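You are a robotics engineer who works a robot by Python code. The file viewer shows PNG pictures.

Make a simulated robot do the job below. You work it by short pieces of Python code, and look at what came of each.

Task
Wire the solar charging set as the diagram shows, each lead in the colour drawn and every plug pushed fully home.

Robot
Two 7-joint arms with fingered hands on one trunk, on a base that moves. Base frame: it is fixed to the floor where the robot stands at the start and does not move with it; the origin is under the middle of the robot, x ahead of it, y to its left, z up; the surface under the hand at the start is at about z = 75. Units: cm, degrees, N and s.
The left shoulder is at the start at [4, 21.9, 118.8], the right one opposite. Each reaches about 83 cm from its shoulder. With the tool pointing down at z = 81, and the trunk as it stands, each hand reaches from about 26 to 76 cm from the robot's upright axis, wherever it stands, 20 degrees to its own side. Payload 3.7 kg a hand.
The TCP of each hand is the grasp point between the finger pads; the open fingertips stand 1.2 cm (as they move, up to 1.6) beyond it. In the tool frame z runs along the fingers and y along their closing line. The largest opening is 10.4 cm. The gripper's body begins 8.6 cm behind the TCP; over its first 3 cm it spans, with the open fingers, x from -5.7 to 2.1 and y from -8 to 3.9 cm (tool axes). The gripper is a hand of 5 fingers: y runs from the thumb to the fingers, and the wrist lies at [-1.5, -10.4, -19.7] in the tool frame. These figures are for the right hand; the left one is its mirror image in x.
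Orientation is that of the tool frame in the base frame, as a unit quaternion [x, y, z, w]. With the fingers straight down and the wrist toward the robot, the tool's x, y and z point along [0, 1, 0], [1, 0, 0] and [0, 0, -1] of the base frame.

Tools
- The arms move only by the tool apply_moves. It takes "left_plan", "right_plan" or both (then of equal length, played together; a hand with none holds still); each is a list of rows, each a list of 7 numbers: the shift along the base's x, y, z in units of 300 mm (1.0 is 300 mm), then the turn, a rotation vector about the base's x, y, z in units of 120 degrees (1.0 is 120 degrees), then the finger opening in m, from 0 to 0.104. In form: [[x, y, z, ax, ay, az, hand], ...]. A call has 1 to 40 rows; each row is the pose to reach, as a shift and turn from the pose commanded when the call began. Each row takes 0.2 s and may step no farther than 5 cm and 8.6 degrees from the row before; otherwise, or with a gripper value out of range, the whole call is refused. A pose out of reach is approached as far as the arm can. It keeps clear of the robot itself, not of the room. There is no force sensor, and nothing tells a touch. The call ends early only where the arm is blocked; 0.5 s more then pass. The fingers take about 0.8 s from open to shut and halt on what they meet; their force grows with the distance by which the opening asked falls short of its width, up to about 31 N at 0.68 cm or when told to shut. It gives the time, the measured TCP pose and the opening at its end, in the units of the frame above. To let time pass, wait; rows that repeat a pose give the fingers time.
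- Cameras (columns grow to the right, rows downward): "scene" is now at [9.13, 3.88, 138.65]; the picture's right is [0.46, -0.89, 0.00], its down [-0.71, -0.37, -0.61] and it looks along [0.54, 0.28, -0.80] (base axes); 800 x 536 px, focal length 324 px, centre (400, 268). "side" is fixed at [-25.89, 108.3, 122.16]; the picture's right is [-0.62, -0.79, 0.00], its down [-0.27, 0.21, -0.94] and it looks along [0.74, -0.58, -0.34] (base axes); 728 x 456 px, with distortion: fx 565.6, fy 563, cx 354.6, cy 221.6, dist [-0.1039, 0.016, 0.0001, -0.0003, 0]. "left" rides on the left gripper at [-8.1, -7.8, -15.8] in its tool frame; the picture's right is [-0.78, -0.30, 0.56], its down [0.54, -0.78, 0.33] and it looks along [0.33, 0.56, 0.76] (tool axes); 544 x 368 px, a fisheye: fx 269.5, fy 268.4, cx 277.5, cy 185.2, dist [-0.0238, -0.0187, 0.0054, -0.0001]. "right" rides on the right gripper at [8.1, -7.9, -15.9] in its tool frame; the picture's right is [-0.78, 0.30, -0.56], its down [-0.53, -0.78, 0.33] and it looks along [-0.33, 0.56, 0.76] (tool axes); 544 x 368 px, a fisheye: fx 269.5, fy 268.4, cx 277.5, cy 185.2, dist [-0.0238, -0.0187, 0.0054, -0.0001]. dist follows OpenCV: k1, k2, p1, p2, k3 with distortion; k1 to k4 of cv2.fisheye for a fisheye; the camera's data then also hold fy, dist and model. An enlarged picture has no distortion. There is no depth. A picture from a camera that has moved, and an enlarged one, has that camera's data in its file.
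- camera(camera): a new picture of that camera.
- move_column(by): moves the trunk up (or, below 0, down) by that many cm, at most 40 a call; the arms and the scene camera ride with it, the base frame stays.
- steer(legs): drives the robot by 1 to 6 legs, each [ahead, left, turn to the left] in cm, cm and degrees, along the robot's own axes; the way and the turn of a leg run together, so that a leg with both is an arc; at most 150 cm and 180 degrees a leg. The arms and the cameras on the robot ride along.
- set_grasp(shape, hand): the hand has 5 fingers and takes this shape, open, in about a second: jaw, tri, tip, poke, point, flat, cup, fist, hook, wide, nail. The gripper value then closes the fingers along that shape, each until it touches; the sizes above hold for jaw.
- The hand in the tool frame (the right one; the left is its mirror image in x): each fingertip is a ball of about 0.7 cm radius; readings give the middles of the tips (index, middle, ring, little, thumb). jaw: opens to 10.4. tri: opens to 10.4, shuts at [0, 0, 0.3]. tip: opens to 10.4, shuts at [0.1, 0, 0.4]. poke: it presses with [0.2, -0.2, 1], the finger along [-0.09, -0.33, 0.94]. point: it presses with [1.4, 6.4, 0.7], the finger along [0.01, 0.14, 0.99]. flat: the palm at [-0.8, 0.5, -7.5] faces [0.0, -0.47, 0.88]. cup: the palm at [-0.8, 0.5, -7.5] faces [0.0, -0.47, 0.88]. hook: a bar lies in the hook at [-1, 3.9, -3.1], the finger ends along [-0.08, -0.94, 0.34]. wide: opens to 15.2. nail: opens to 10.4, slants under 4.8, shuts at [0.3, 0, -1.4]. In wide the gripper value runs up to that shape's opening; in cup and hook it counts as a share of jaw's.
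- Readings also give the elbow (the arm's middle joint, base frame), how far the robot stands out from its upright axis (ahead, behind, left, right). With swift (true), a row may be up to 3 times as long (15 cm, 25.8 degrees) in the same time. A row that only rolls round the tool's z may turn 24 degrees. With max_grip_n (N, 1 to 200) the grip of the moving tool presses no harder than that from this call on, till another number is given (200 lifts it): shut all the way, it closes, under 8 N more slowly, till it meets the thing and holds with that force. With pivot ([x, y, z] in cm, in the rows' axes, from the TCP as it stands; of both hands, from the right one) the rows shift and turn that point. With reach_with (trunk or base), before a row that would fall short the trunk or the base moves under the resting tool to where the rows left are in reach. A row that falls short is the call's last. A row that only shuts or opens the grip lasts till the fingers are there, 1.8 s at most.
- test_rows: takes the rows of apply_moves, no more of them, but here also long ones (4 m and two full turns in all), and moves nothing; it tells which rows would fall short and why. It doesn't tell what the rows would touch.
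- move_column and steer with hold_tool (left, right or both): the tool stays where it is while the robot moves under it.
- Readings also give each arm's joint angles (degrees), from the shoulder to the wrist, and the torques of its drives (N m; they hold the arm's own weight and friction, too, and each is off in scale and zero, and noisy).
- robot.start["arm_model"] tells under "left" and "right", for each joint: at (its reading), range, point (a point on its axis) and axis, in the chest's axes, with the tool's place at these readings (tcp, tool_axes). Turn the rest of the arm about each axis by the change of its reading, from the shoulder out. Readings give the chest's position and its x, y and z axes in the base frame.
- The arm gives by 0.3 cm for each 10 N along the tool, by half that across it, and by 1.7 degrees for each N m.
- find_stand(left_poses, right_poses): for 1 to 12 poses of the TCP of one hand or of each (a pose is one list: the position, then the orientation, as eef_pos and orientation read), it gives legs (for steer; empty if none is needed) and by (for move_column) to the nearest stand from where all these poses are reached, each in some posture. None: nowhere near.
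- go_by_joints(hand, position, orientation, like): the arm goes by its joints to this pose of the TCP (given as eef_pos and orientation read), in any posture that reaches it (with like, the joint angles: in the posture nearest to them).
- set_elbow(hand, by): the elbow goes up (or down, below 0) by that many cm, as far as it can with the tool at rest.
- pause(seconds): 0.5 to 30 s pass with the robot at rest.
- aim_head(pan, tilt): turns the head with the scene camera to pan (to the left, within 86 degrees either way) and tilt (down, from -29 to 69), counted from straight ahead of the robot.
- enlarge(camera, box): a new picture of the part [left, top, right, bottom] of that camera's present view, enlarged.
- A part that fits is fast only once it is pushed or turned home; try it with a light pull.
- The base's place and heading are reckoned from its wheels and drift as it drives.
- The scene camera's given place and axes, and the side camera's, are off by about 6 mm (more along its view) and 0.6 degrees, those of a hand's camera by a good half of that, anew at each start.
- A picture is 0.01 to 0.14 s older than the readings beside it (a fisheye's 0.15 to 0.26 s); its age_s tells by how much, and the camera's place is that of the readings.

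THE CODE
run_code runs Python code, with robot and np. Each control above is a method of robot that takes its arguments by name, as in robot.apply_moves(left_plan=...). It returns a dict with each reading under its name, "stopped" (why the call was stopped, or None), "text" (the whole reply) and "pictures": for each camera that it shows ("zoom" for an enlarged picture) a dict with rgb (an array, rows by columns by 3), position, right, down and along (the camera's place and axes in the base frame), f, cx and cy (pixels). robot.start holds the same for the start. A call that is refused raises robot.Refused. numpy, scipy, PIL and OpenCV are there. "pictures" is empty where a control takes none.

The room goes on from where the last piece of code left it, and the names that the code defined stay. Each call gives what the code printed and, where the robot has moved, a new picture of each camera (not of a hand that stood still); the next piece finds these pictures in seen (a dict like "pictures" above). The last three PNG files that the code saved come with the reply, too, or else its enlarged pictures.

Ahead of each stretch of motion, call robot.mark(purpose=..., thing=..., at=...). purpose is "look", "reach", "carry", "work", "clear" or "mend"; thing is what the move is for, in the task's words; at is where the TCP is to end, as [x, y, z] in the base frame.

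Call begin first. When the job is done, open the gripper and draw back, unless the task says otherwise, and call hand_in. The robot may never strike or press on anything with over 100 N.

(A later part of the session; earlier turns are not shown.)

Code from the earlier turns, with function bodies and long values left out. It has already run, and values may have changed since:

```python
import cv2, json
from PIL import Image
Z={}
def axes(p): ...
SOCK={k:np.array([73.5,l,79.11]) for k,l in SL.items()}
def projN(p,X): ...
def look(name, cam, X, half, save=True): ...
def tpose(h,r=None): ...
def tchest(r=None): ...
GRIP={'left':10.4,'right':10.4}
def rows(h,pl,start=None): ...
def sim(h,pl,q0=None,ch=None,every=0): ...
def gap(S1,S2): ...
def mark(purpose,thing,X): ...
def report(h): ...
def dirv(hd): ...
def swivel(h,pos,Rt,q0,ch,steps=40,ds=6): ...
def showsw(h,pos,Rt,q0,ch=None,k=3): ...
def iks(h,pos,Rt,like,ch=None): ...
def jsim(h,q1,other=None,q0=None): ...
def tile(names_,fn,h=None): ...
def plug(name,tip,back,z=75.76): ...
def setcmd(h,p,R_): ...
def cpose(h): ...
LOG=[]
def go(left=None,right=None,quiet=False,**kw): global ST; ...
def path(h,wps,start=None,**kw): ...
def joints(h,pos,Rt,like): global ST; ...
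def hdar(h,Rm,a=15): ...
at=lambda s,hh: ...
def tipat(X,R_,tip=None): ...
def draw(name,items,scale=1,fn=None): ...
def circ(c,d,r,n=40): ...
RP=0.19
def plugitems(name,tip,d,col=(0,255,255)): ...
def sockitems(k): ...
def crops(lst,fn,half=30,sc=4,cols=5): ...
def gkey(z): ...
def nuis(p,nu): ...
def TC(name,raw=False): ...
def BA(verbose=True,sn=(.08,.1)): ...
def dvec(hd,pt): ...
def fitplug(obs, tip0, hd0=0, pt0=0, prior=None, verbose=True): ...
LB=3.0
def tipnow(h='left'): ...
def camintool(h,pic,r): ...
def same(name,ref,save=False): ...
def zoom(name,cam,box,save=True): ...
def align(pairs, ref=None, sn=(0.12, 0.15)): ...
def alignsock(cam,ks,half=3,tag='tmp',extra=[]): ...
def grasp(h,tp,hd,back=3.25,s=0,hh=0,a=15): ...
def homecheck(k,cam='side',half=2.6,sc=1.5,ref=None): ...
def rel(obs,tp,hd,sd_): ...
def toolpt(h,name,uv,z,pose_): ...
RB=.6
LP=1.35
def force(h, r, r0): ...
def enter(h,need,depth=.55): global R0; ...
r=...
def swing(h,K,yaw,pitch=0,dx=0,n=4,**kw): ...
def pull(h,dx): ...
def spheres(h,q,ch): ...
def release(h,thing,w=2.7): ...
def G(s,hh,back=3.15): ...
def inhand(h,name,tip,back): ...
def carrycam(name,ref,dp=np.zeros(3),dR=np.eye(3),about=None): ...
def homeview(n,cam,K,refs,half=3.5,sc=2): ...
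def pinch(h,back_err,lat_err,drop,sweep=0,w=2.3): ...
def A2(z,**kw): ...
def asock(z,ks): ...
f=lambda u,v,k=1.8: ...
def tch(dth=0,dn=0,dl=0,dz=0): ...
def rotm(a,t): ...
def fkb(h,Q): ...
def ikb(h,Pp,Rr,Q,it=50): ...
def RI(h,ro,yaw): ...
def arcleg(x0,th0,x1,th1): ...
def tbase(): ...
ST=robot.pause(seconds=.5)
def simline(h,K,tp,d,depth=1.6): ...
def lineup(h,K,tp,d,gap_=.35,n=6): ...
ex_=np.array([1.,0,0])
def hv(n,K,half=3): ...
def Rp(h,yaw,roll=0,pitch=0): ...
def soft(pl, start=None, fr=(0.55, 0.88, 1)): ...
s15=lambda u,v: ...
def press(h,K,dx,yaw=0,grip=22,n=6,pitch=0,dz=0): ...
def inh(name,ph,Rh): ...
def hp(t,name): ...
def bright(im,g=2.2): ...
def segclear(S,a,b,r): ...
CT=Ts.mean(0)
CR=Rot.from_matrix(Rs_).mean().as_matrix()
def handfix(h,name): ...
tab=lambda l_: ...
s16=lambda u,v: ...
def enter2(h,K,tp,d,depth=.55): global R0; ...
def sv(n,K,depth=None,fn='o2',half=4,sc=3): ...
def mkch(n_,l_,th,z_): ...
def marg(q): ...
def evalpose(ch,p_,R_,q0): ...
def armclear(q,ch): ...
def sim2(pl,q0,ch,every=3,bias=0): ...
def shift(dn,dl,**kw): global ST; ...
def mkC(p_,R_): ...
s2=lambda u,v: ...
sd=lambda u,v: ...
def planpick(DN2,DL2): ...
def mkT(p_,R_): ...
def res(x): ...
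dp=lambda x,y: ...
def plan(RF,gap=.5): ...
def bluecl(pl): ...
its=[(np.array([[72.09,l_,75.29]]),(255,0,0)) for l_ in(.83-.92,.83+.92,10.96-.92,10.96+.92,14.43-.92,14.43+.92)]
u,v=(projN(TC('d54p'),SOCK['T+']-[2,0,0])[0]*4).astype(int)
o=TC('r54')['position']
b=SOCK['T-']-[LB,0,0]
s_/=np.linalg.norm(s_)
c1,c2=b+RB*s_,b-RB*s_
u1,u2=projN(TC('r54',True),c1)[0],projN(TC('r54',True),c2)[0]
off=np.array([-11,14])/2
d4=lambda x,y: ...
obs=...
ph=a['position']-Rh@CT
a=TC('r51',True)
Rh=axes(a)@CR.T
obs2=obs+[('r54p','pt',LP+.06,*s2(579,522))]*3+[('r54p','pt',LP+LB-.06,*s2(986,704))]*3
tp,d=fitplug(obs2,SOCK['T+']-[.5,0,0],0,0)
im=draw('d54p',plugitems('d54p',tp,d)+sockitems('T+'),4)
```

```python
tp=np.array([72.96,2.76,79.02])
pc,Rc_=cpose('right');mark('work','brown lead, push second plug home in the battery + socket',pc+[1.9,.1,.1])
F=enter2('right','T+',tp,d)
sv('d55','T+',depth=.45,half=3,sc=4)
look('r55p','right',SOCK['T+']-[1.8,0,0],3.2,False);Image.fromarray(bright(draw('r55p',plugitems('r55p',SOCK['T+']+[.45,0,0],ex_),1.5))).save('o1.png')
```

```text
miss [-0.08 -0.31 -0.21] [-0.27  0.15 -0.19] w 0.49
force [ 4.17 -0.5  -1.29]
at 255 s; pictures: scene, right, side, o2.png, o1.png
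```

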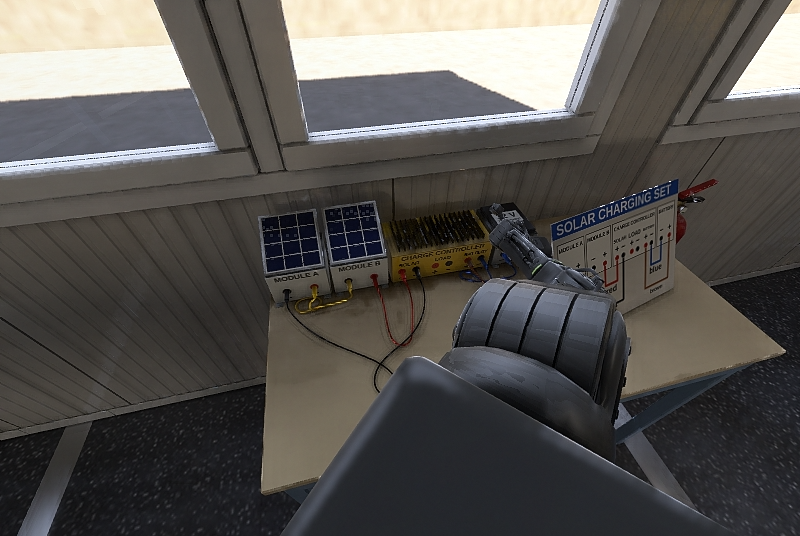

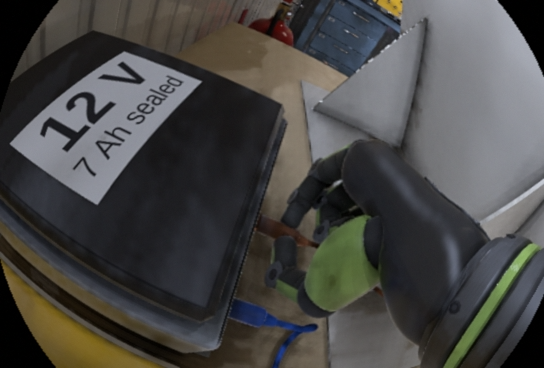

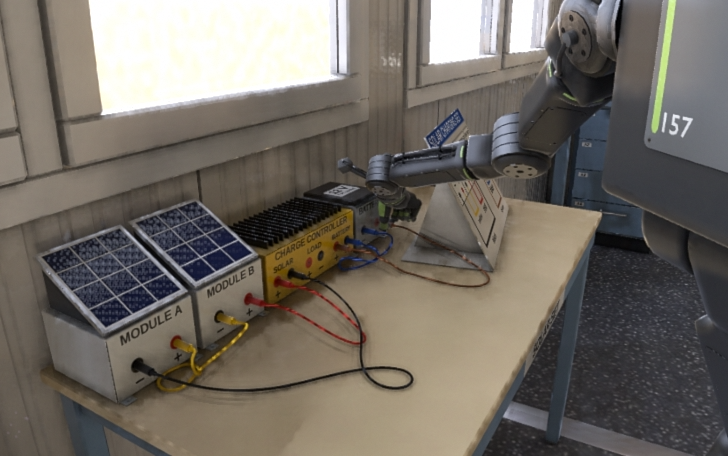

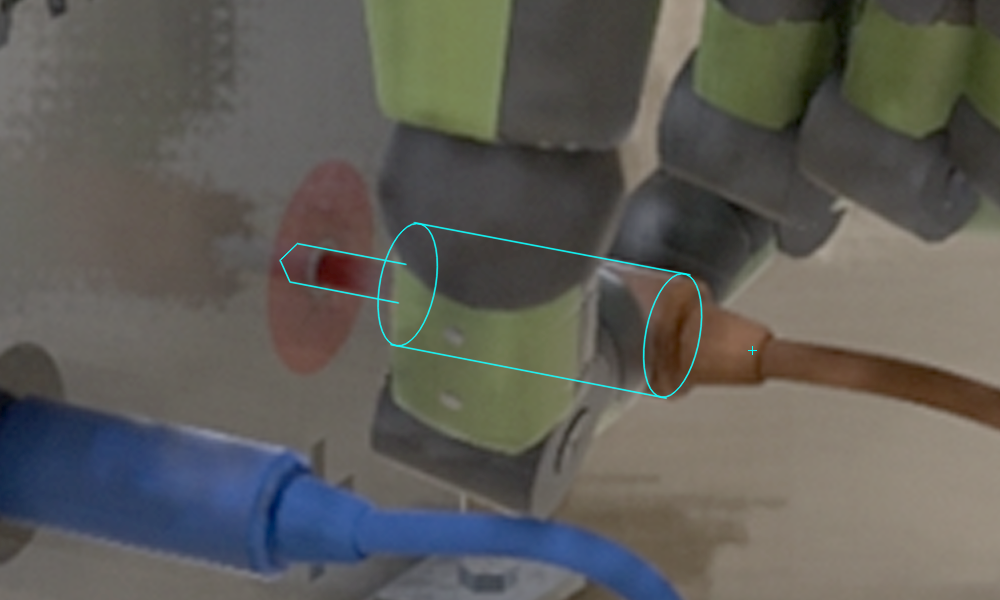

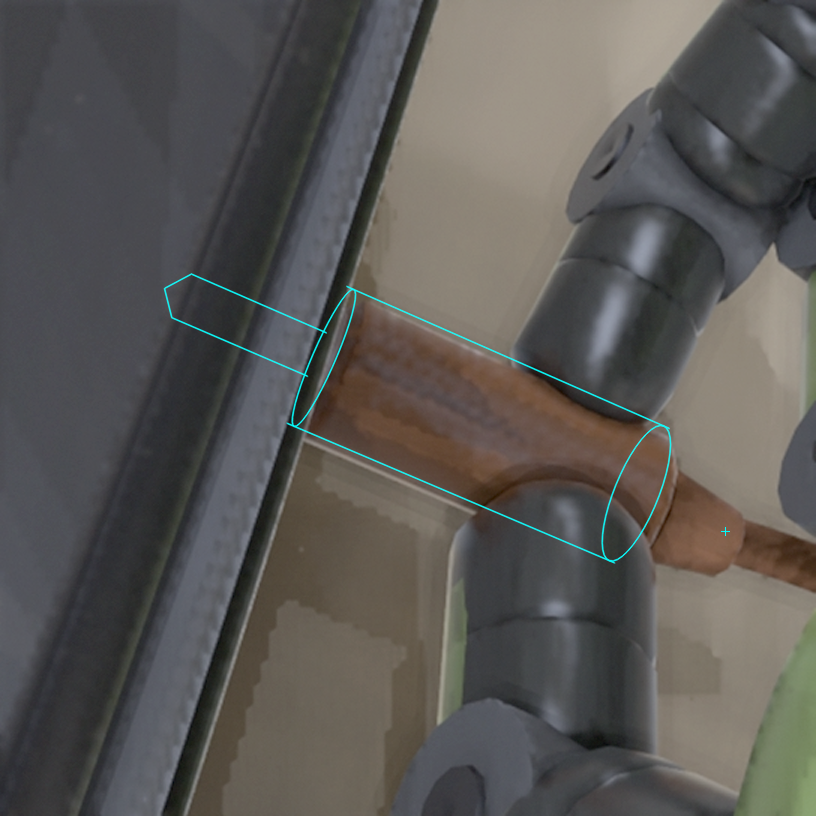

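```python
F=press('right','T+',1.45,yaw=-3.5,pitch=1)
sv('d56','T+',half=3,sc=4)
look('r56p','right',SOCK['T+']-[1.8,0,0],3.2,False);Image.fromarray(bright(draw('r56p',plugitems('r56p',SOCK['T+']+[LP,0,0],ex_),1.5))).save('o1.png')
report('right')
```

```text
miss [-0.57 -0.33 -0.29] [-0.04  0.4  -0.1 ] w 0.46
force [12.02 -0.38 -1.67] [0.4, 0.82, -1.42] [0.07, -1.19, -1.6]
right t 257.1 tcp [71.54  2.66 77.76] hd,pitch (-5.5, -0.4) w 0.46 q [-10.3, 52.1, 27.3, 43.9, 1.7, -64.1, 110.2] elbow [ 40.  23. 104.] tips [0.4, 0.82, -1.42] [0.07, -1.19, -1.6] chest [  4.75  55.36 123.06] {'stand': (2.8, 10), 'dev': (0.8, 20), 'wall': (5.1, 25), 'table': (3.3, 20)}
at 257 s; pictures: scene, right, side, o2.png, o1.png
```

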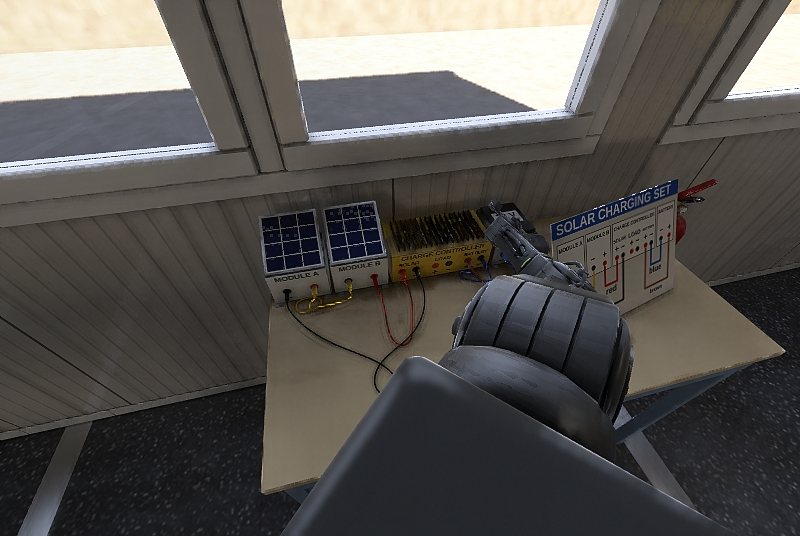

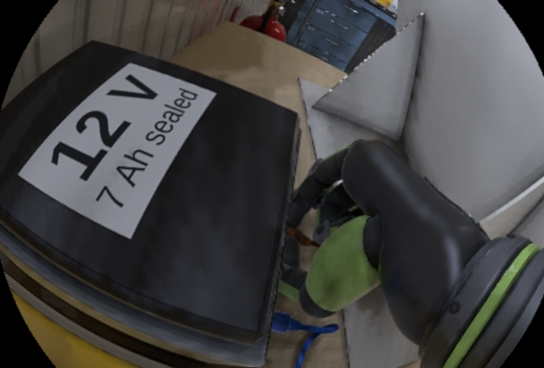

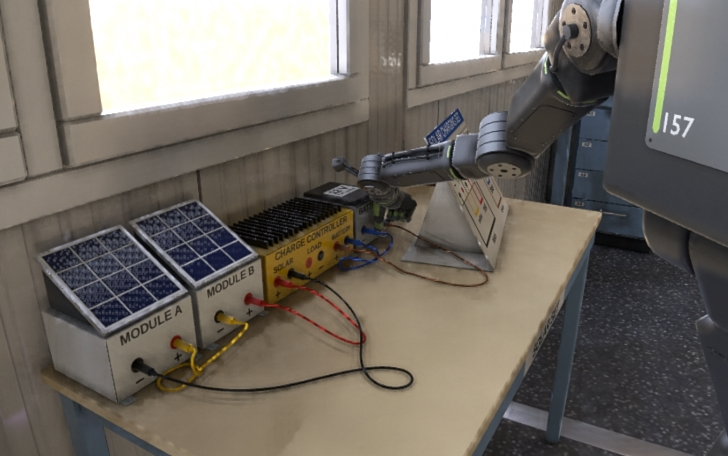

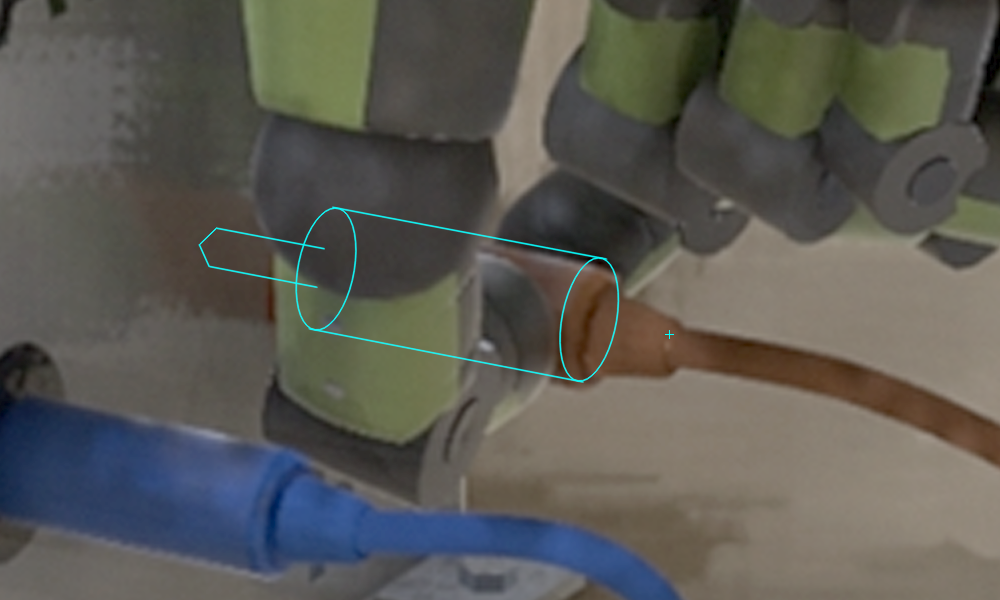

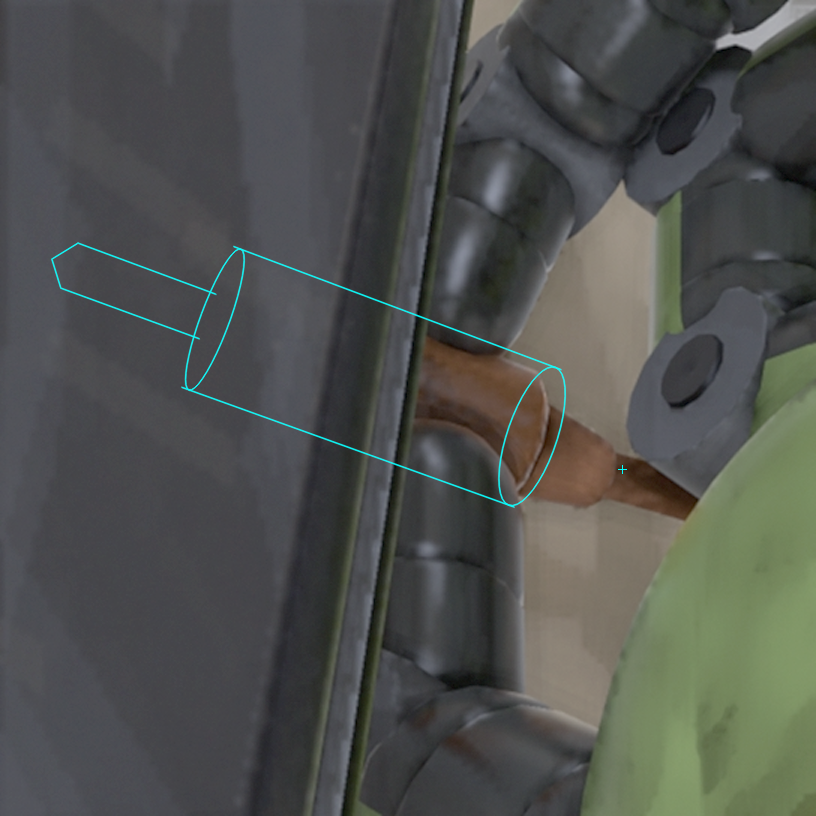

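```python
F=press('right','T+',.58,0,24,n=4,dz=.1)
sv('d57','T+',half=3,sc=4)
look('r57p','right',SOCK['T+']-[1.8,0,0],3.2,False);Image.fromarray(bright(draw('r57p',plugitems('r57p',SOCK['T+']+[LP,0,0],ex_),1.5))).save('o1.png')
report('right')
```

```text
miss [-1.   -0.45 -0.19] [-0.17  0.18 -0.33] w 0.48
force [19.34 -0.08 -1.78] [0.4, 0.82, -1.42] [0.07, -1.19, -1.6]
right t 258.0 tcp [71.69  2.55 77.96] hd,pitch (-5.7, -0.2) w 0.48 q [-8.6, 52.3, 26.4, 42.3, 1.0, -63.7, 110.4] elbow [ 40.  23. 104.] tips [0.4, 0.82, -1.42] [0.07, -1.19, -1.6] chest [  4.67  55.49 123.12] {'stand': (3.0, 10), 'dev': (0.5, 20), 'wall': (4.8, 25), 'table': (3.3, 20)}
at 258 s; pictures: scene, side, o2.png, o1.png
```

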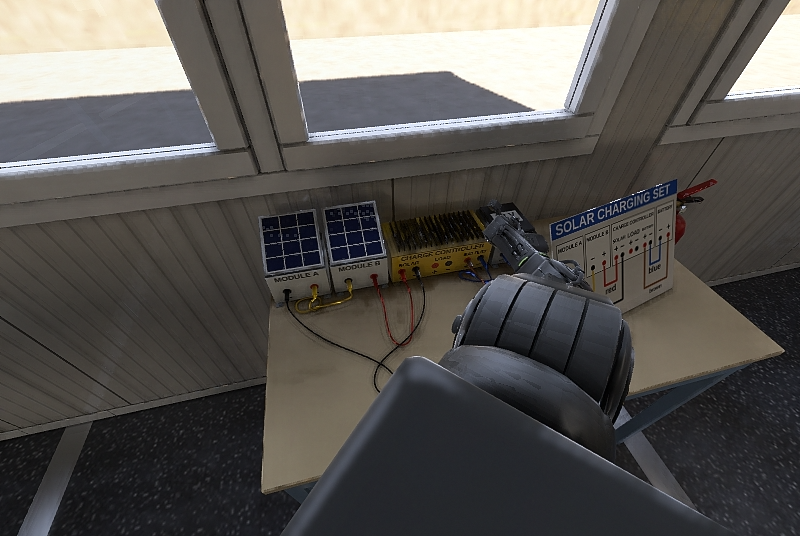

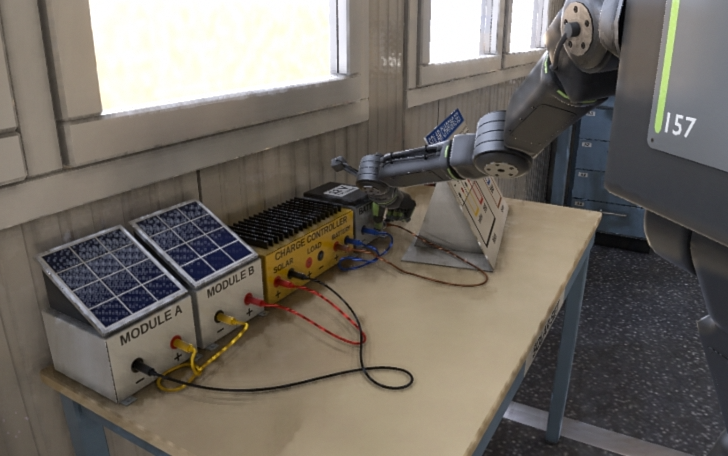

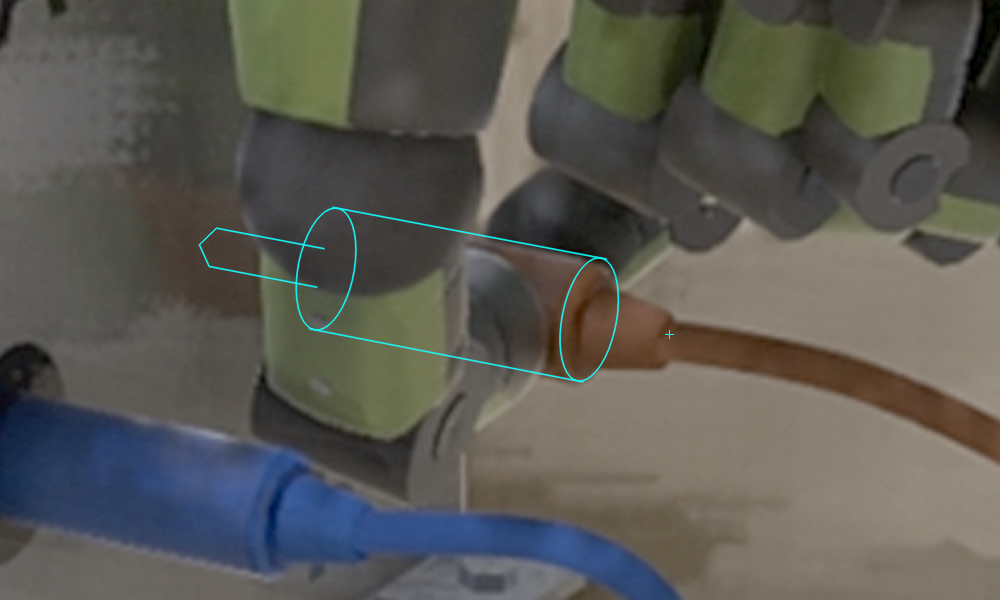

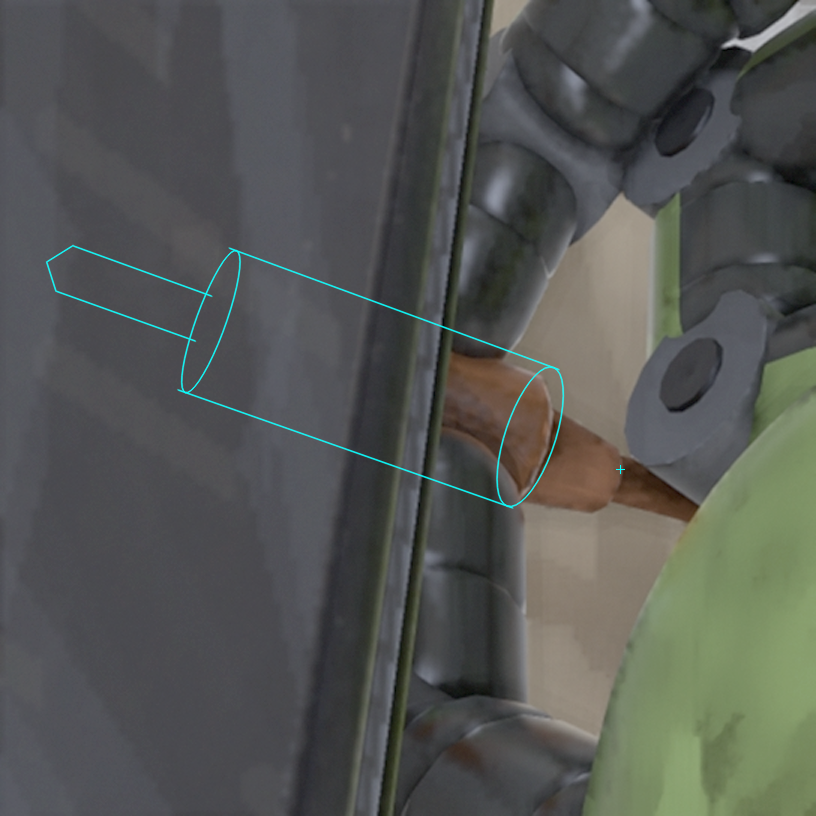

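```python
F=pull('right',1.35)
sv('d58','T+',half=3,sc=4)
report('right')
```

```text
miss [ 0.21 -0.35 -0.18] [-0.17 -0.03  0.17] w 0.44
force [-3.56  5.54  3.6 ]
right t 258.9 tcp [71.56  2.65 77.97] hd,pitch (-5.2, 0.0) w 0.44 q [-12.5, 51.5, 28.7, 46.7, 1.7, -65.1, 110.9] elbow [ 39.  23. 104.] tips [0.38, 0.74, -1.26] [0.26, -1.21, -1.57] chest [  4.96  55.28 123.12] {'stand': (2.6, 10), 'dev': (1.0, 20), 'wall': (5.3, 25), 'table': (3.4, 20)}
at 259 s; pictures: scene, side, o2.png
```

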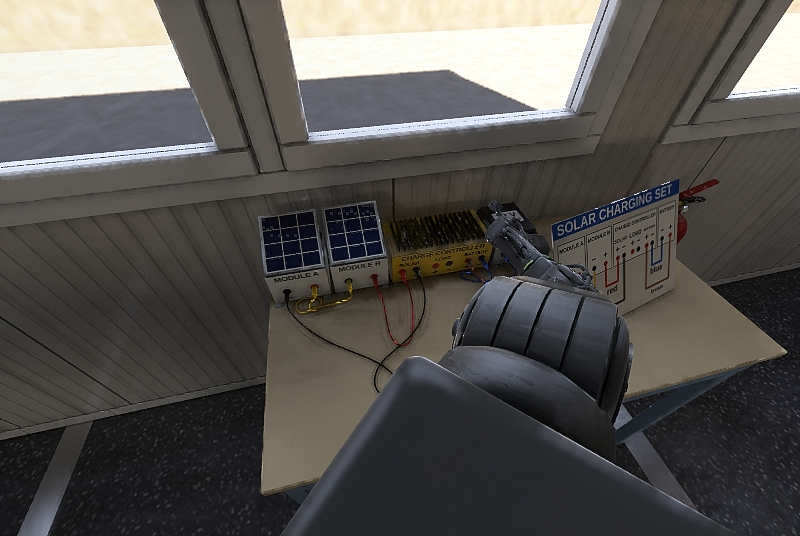

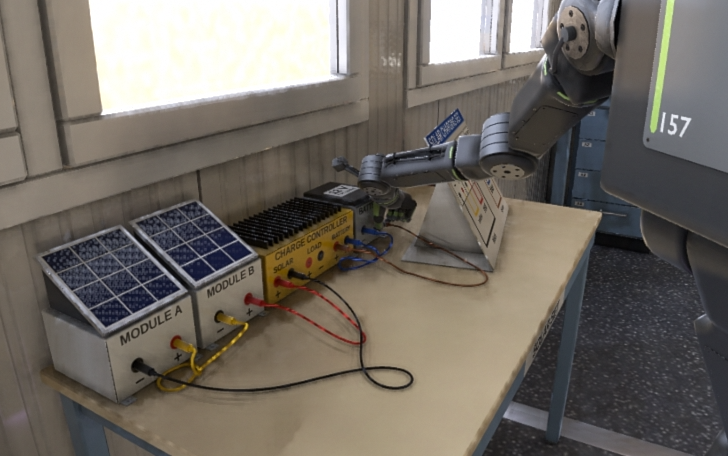

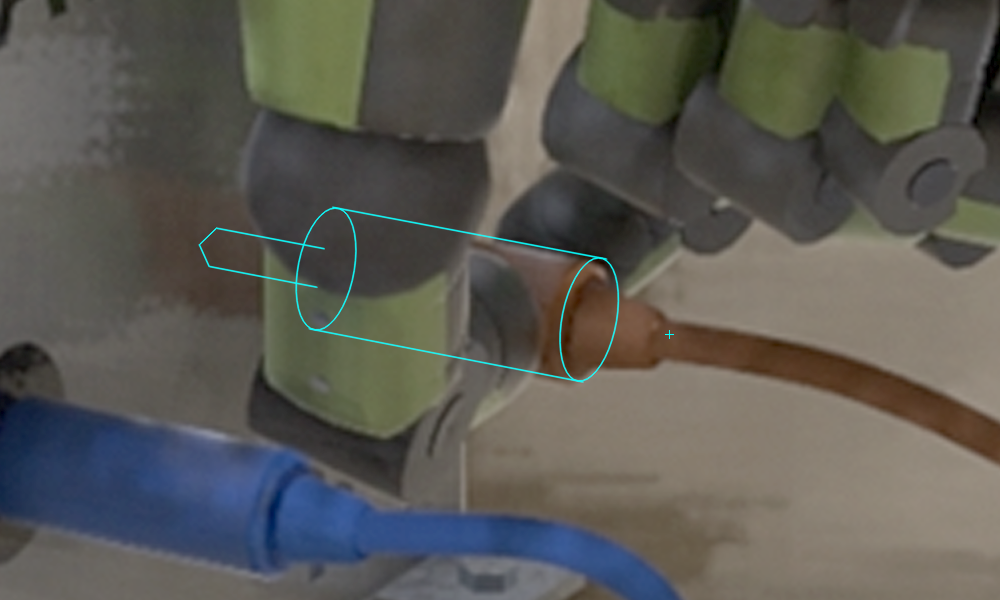

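```python
pc,Rc_=cpose('right');ch=tchest(ST);q0=ST['right_joint angles']
rel=[(pc+[.15,-.05,0],Rc_,1.5),(pc+[.15,-.2,0],Rc_,2.1),(pc+[.1,-.25,.15],Rc_,2.3)]
g0=GRIP['right'];GRIP['right']=2.3
Rend=RI('right',0,15)
out=path('right',[(pc+[-.1,-.25,4.2],Rc_,2.3),(np.array([70.3,8,85.5]),Rc_,2.6),(np.array([66,21,90.]),RI('right',-6,2),3.),(np.array([56,35,96.]),Rend,3.)],start=(rel[-1][0],Rc_),v=3.6)
GRIP['right']=g0
pl=rel+soft(out,fr=(.85,1))
q=sim2(pl,q0,ch,1);print(armclear(q,ch),len(pl))
print(robot.test_rows(right_plan=rows('right',pl,cpose('right')))['text'][:400])
```

```text
0 True [71.  3. 78.] [-13.  51.  29.  48.   2. -66. 111.] el [ 39.  22. 104.] (2.7, 10) 0.8 3.7
   1 True [71.  3. 78.] [-13.  52.  29.  48.   2. -66. 111.] el [ 39.  22. 104.] (2.7, 10) 0.8 3.7
   2 True [71.  3. 78.] [-13.  52.  29.  48.   2. -66. 111.] el [ 39.  22. 104.] (2.7, 10) 0.9 3.8
   3 True [71.  3. 81.] [-17.  52.  33.  54.   4. -70. 110.] el [ 38.  21. 105.] (2.5, 35) 1.0 6.1
   4 True [71.  3. 83.] [-22.  53.  37.  61.   6. -75. 109.] el [ 37.  20. 105.] (2.4, 35) 1.2 8.7
   5 True [71.  7. 85.] [-24.  51.  38.  71.   5. -83. 110.] el [ 36.  19. 105.] (3.9, 13) 1.8 10.4
   6 True [70. 10. 86.] [-25.  50.  38.  79.   5. -89. 111.] el [ 35.  19. 105.] (5.4, 13) 3.2 11.8
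   7 True [69. 13. 87.] [-26.  49.  38.  87.   6. -94. 111.] el [ 35.  19. 104.] (5.5, 10) 4.9 13.0
   8 True [68. 16. 88.] [-27.  47.  38.  94.   6. -99. 111.] el [ 34.  19. 104.] (5.1, 10) 6.3 14.0
   9 True [67. 19. 89.] [ -27.   46.   37.  101.    6. -103.  112.] el [ 34.  19. 104.] (5.9, 10) 8.1 15.1
   10 True [66. 22. 90.] [ -27.   46.   36.  107.    7. -108.  112.] el [ 33.  19. 103.] (7.4, 10) 9.8 16.2
   11 True [64. 25. 91.] [ -27.   45.   36.  114.    8. -112.  112.] el [ 33.  19. 103.] (9.4, 10) 11.5 17.3
   12 False [62. 27. 93.] [ -32.   50.   34.  120.   15. -113.  120.] el [ 34.  18. 105.] (11.7, 10) 13.1 18.5
   13 False [60. 30. 94.] [ -44.   60.   36.  126.   28. -113.  135.] el [ 36.  15. 111.] (14.0, 4) 15.4 19.7
   14 False [58. 32. 95.] [ -52.   66.   39.  132.   35. -113.  144.] el [ 37.  15. 114.] (16.5, 4) 17.7 20.9
   15 False [57. 34. 96.] [ -57.   70.   42.  137.   39. -113.  150.] el [ 39.  15. 116.] (18.3, 4) 19.4 21.7
   16 True [56. 35. 96.] [ -59.   71.   44.  138.   41. -113.  153.] el [ 39.  15. 117.] (18.4, 41) 20.1 22.1
   17 True [56. 35. 96.] [ -60.   71.   44.  139.   41. -113.  153.] el [ 39.  15. 117.] (18.4, 41) 20.2 22.2
  worst stand (2.4, 35, 4) margin 2
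(np.float64(18.4), np.float64(19.2), np.float64(108.8)) 18
every row is in reach
right fingertips at the last pose, as now bent (base frame): [[40.4, 50.3, 97.1], [37.9, 50.0, 101.2], [36.3, 49.0, 101.4], [35.2, 48.5, 101.5], [39.2, 51.9, 97.2]]
at 259 s; pictures: scene, side
```

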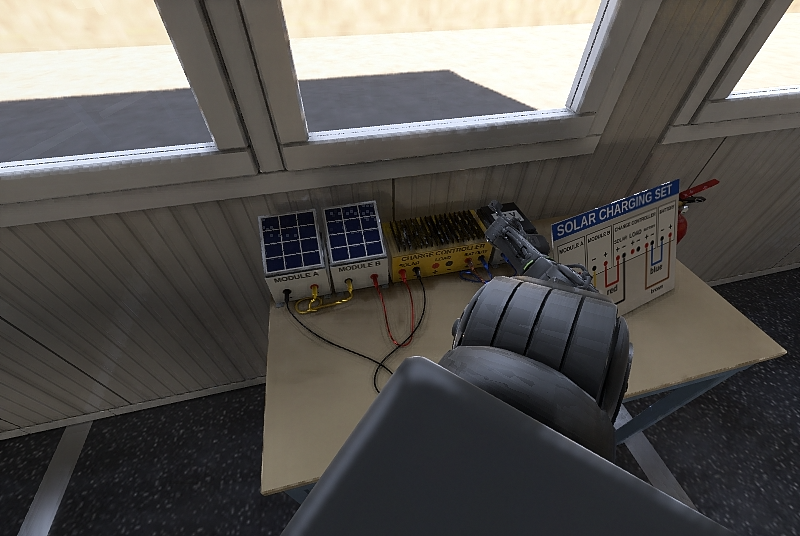

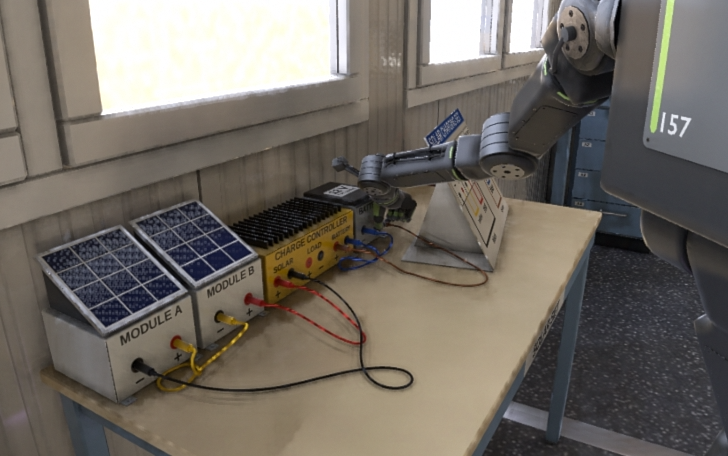

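```python
GRIP['right']=2.3
for Rend,Rmid in[(RI('right',5,35),RI('right',-4,12)),(RI('right',12,45),RI('right',-2,15))]:
    out=path('right',[(pc+[-.1,-.25,4.2],Rc_,2.3),(np.array([70.3,8,85.5]),Rc_,2.6),(np.array([67,20,90.]),Rmid,3.),(np.array([60,32,95.]),Rend,3.)],start=(rel[-1][0],Rc_),v=3.6)
    pl=rel+soft(out,fr=(.85,1))
    q=sim2(pl,q0,ch,1);print(armclear(q,ch),len(pl))
GRIP['right']=g0
```

```text
0 True [71.  3. 78.] [-13.  51.  29.  48.   2. -66. 111.] el [ 39.  22. 104.] (2.7, 10) 0.8 3.7
   1 True [71.  3. 78.] [-13.  52.  29.  48.   2. -66. 111.] el [ 39.  22. 104.] (2.7, 10) 0.8 3.7
   2 True [71.  3. 78.] [-13.  52.  29.  48.   2. -66. 111.] el [ 39.  22. 104.] (2.7, 10) 0.9 3.8
   3 True [71.  3. 81.] [-17.  52.  32.  54.   4. -70. 110.] el [ 38.  21. 105.] (2.6, 35) 0.9 6.0
   4 True [71.  3. 83.] [-22.  53.  36.  60.   5. -75. 109.] el [ 37.  20. 105.] (2.3, 35) 1.2 8.6
   5 True [71.  6. 85.] [-24.  51.  38.  70.   5. -83. 110.] el [ 36.  19. 105.] (3.8, 13) 1.8 10.3
   6 True [70.  9. 86.] [-26.  50.  39.  79.   6. -88. 110.] el [ 35.  19. 105.] (5.2, 13) 3.0 11.7
   7 True [69. 12. 87.] [-29.  48.  40.  87.   7. -91. 108.] el [ 34.  19. 105.] (5.7, 10) 4.5 13.0
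   8 True [68. 15. 88.] [-31.  47.  41.  95.   9. -93. 106.] el [ 33.  18. 105.] (5.2, 10) 5.6 14.1
   9 True [68. 18. 89.] [-32.  46.  42. 102.  10. -95. 105.] el [ 32.  18. 104.] (5.3, 10) 7.3 15.3
   10 True [66. 21. 90.] [-34.  45.  43. 108.  12. -97. 103.] el [ 32.  18. 104.] (6.1, 10) 8.5 16.5
   11 True [65. 24. 92.] [-35.  44.  45. 115.  15. -98. 101.] el [ 31.  18. 104.] (7.3, 10) 10.0 17.7
   12 True [64. 27. 93.] [-37.  42.  46. 121.  17. -98.  99.] el [ 30.  17. 104.] (8.9, 10) 11.6 18.9
   13 True [62. 29. 94.] [-38.  41.  47. 127.  20. -99.  97.] el [ 29.  17. 104.] (10.8, 10) 13.3 20.0
   14 True [61. 31. 95.] [-39.  40.  48. 131.  22. -99.  96.] el [ 28.  17. 104.] (12.2, 10) 14.6 20.7
   15 True [60. 32. 95.] [-39.  39.  49. 133.  23. -99.  96.] el [ 28.  17. 104.] (12.8, 10) 15.2 20.6
   16 True [60. 32. 95.] [-39.  39.  49. 133.  23. -99.  96.] el [ 28.  17. 104.] (12.9, 10) 15.3 20.6
  worst stand (2.3, 35, 4) margin 11
(np.float64(21.7), np.float64(12.9), np.float64(95.6)) 17
   0 True [71.  3. 78.] [-13.  51.  29.  48.   2. -66. 111.] el [ 39.  22. 104.] (2.7, 10) 0.8 3.7
   1 True [71.  3. 78.] [-13.  52.  29.  48.   2. -66. 111.] el [ 39.  22. 104.] (2.7, 10) 0.8 3.7
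   2 True [71.  3. 78.] [-13.  52.  29.  48.   2. -66. 111.] el [ 39.  22. 104.] (2.7, 10) 0.9 3.8
   3 True [71.  3. 81.] [-17.  52.  33.  54.   4. -70. 110.] el [ 38.  21. 105.] (2.5, 35) 1.0 6.1
   4 True [71.  3. 83.] [-22.  53.  37.  61.   6. -75. 109.] el [ 37.  20. 105.] (2.4, 35) 1.2 8.7
   5 True [71.  6. 85.] [-24.  51.  38.  71.   5. -83. 110.] el [ 36.  19. 105.] (3.9, 13) 1.8 10.4
   6 True [70. 10. 86.] [-27.  50.  39.  80.   6. -88. 109.] el [ 35.  19. 105.] (5.3, 13) 3.2 11.9
   7 True [69. 13. 87.] [-30.  48.  42.  89.   8. -90. 107.] el [ 34.  18. 105.] (5.7, 10) 4.6 13.2
   8 True [68. 16. 89.] [-32.  46.  43.  97.  11. -92. 104.] el [ 33.  18. 105.] (5.2, 10) 5.7 14.4
   9 True [67. 19. 90.] [-34.  45.  45. 104.  13. -93. 102.] el [ 32.  18. 104.] (5.3, 10) 7.3 15.6
   10 True [66. 22. 91.] [-36.  43.  47. 110.  16. -93.  99.] el [ 30.  17. 104.] (6.0, 10) 8.5 16.9
   11 True [65. 24. 92.] [-38.  41.  50. 116.  20. -91.  96.] el [ 29.  17. 104.] (7.0, 10) 9.9 17.9
   12 True [64. 27. 93.] [-40.  39.  52. 122.  24. -90.  92.] el [ 27.  17. 104.] (8.4, 10) 11.3 18.8
   13 True [62. 30. 94.] [-42.  37.  55. 127.  29. -88.  89.] el [ 26.  17. 104.] (9.9, 10) 12.9 19.7
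   14 True [61. 31. 95.] [-43.  35.  56. 130.  33. -86.  86.] el [ 25.  17. 104.] (11.1, 10) 14.1 20.4
   15 True [60. 32. 95.] [-44.  34.  57. 131.  34. -86.  85.] el [ 24.  17. 104.] (11.6, 10) 14.6 20.7
   16 True [60. 32. 95.] [-44.  34.  57. 131.  35. -86.  84.] el [ 24.  17. 104.] (11.7, 10) 14.7 20.7
  worst stand (2.4, 35, 4) margin 13
(np.float64(19.9), np.float64(11.7), np.float64(95.7)) 17
at 259 s; pictures: none, as the robot has not moved
```

```python
GRIP['right']=2.3
out=path('right',[(pc+[-.1,-.25,4.2],Rc_,2.3),(np.array([70.3,8,85.5]),Rc_,2.8),(np.array([67,20,90.]),RI('right',-4,12),4.),(np.array([60.5,31,95.]),RI('right',5,35),5.)],start=(rel[-1][0],Rc_),v=3.6)
GRIP['right']=g0
pl=rel+soft(out,fr=(.85,1))
mark('clear','brown lead, let go of the second plug and draw back',pl[-1][0])
go(right=pl)
Ks=['T+','T-','C-','C+','S-','S+','B+','B-','A+','A-']
ims=[]
for K in Ks:
    im=hv('f'+K,K,3);u,v=(projN(TC('f'+K),SOCK[K]-[2,0,0])[0]*1.5).astype(int)
    hp=int(2.9*TC('f'+K)['f']*1.5/np.linalg.norm(SOCK[K]-TC('f'+K)['position']))
    c=im[max(v-int(hp*.6),0):v+int(hp*.6),max(u-hp,0):u+hp];c=cv2.resize(bright(c),(640,384),interpolation=cv2.INTER_CUBIC);cv2.putText(c,K,(8,30),0,1,(255,255,0),2);ims.append(c)
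Image.fromarray(np.vstack([np.hstack(ims[i:i+2]) for i in(0,2)])).save('o1.png')
Image.fromarray(np.vstack([np.hstack(ims[i:i+2]) for i in(4,6,8)])).save('o2.png')
```

```text
right t 263.2 tcp [60.36 30.54 94.93] hd,pitch (34.7, 2.6) w 5.01 q [-41.8, 39.3, 51.1, 131.1, 24.9, -96.1, 94.9] elbow [ 27.  17. 105.] tips [0.12, 3.23, -1.24] [-0.01, -3.26, -1.33] chest [  4.85  55.43 123.25] {'stand': (11.4, 10), 'dev': (14.9, 23), 'wall': (21.0, 23), 'table': (20.9, 23)}
  miss [-0.14 -0.46 -0.07] [-0.25  0.11 -0.19] w 5.01
at 263 s; pictures: scene, right, side, o1.png, o2.png
```

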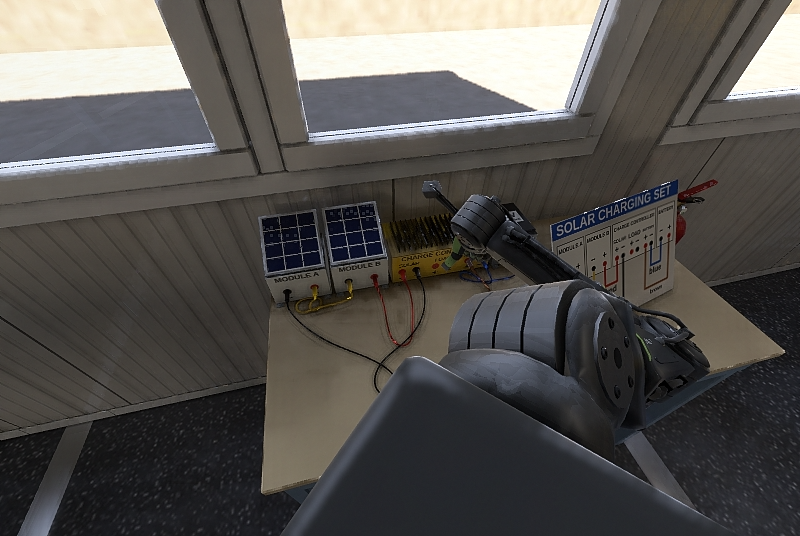

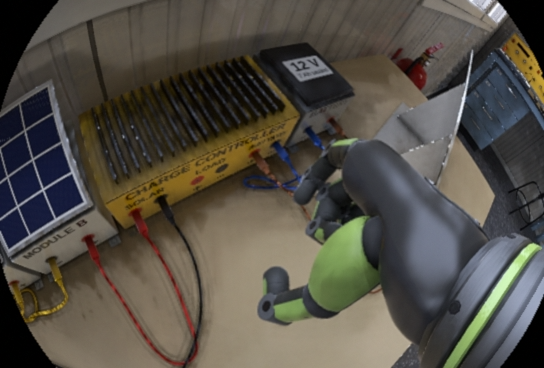

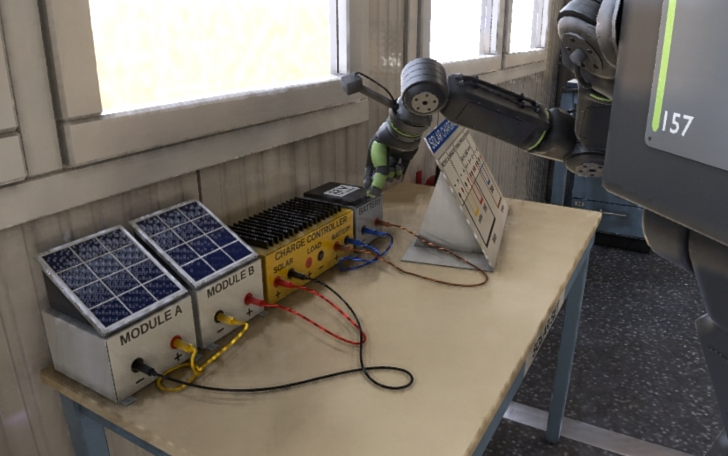

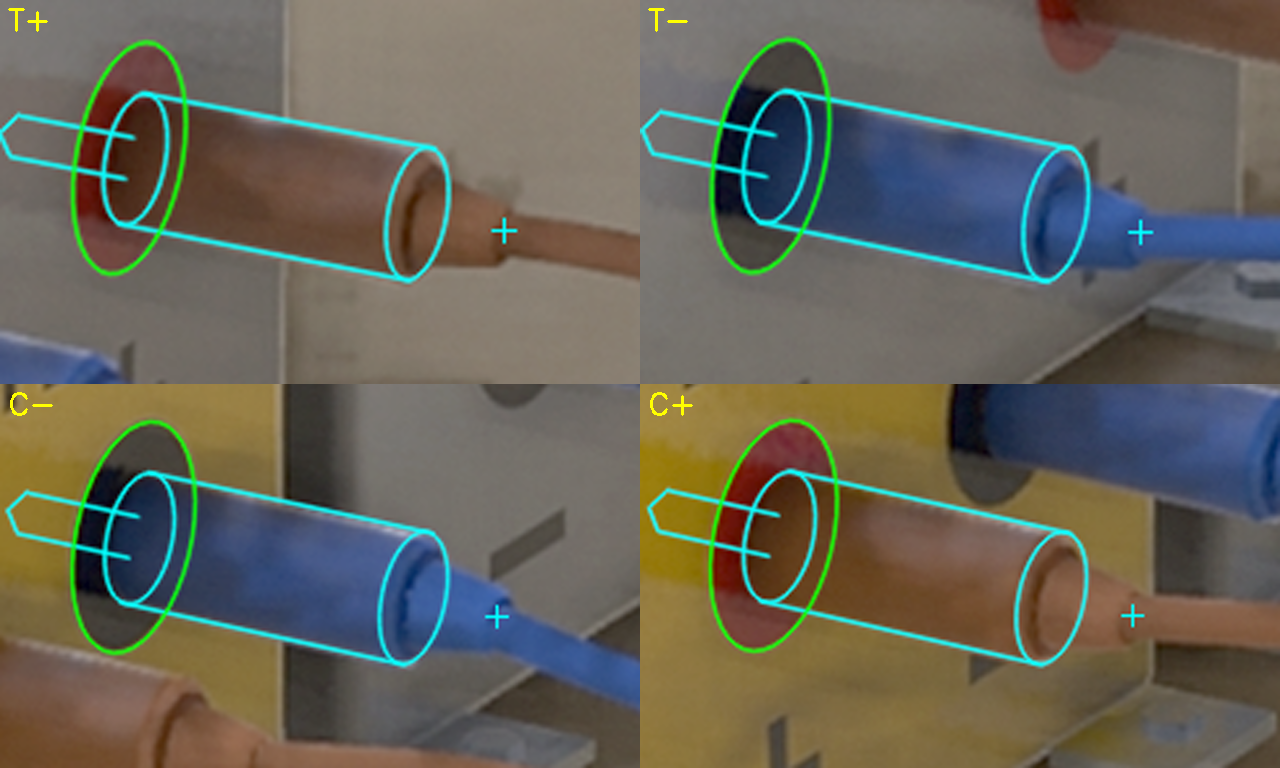

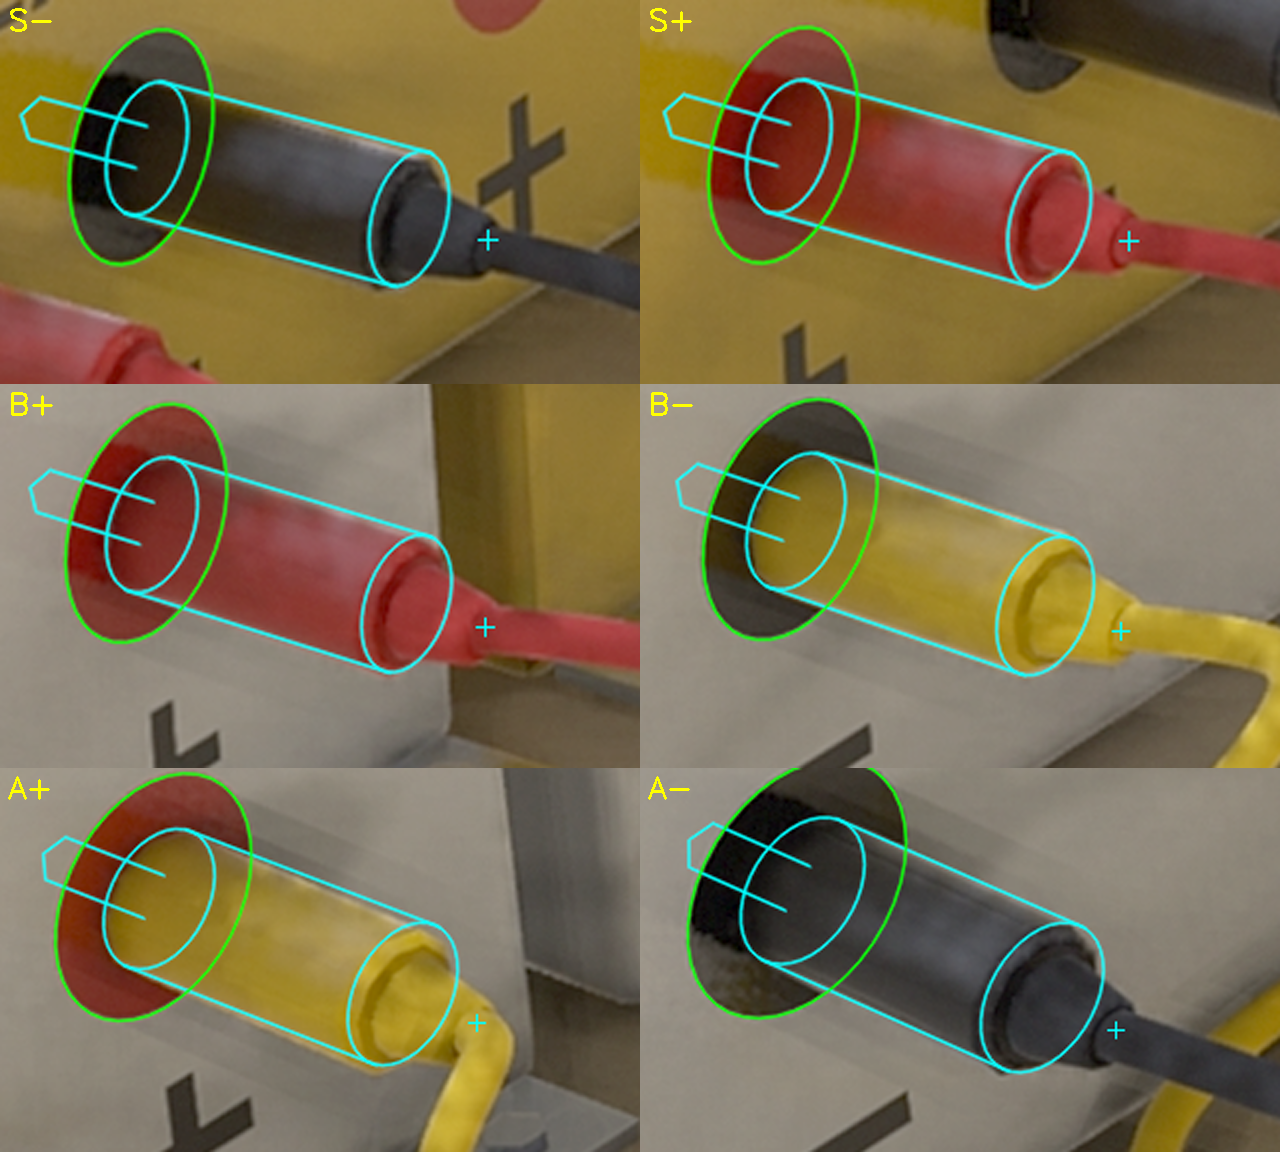

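```python
z=zoom('fin1','scene',[535,170,700,325],False);Image.fromarray(bright(z['rgb'])).save('o1.png')
z=zoom('fin2','side',[30,170,530,420],False);Image.fromarray(bright(cv2.resize(z['rgb'],None,fx=2,fy=2,interpolation=cv2.INTER_CUBIC))).save('o2.png')
a=robot.start['pictures']['side']['rgb'];b=robot.camera(camera='side')['pictures']['side']['rgb']
cr=lambda im:cv2.resize(im[90:300,280:620],None,fx=2.6,fy=2.6,interpolation=cv2.INTER_CUBIC)
Image.fromarray(np.hstack([cr(a),cr(b)])).save('o3.png')
print(list(Z.keys())[:25])
```

```text
['sc0', 'sd0', 'rt0', 'diag', 'diag2', 'sdr', 'scA', 'scB', 'sdA', 'scY', 'scK', 'scN', 'lfD', 'lfR', 'lfY', 'sdS', 'sdP', 'sdK', 'b1', 'b2', 'b3', 'b4', 'b5', 'dia', 'h1']
at 263 s; pictures: o1.png, o2.png, o3.png
```

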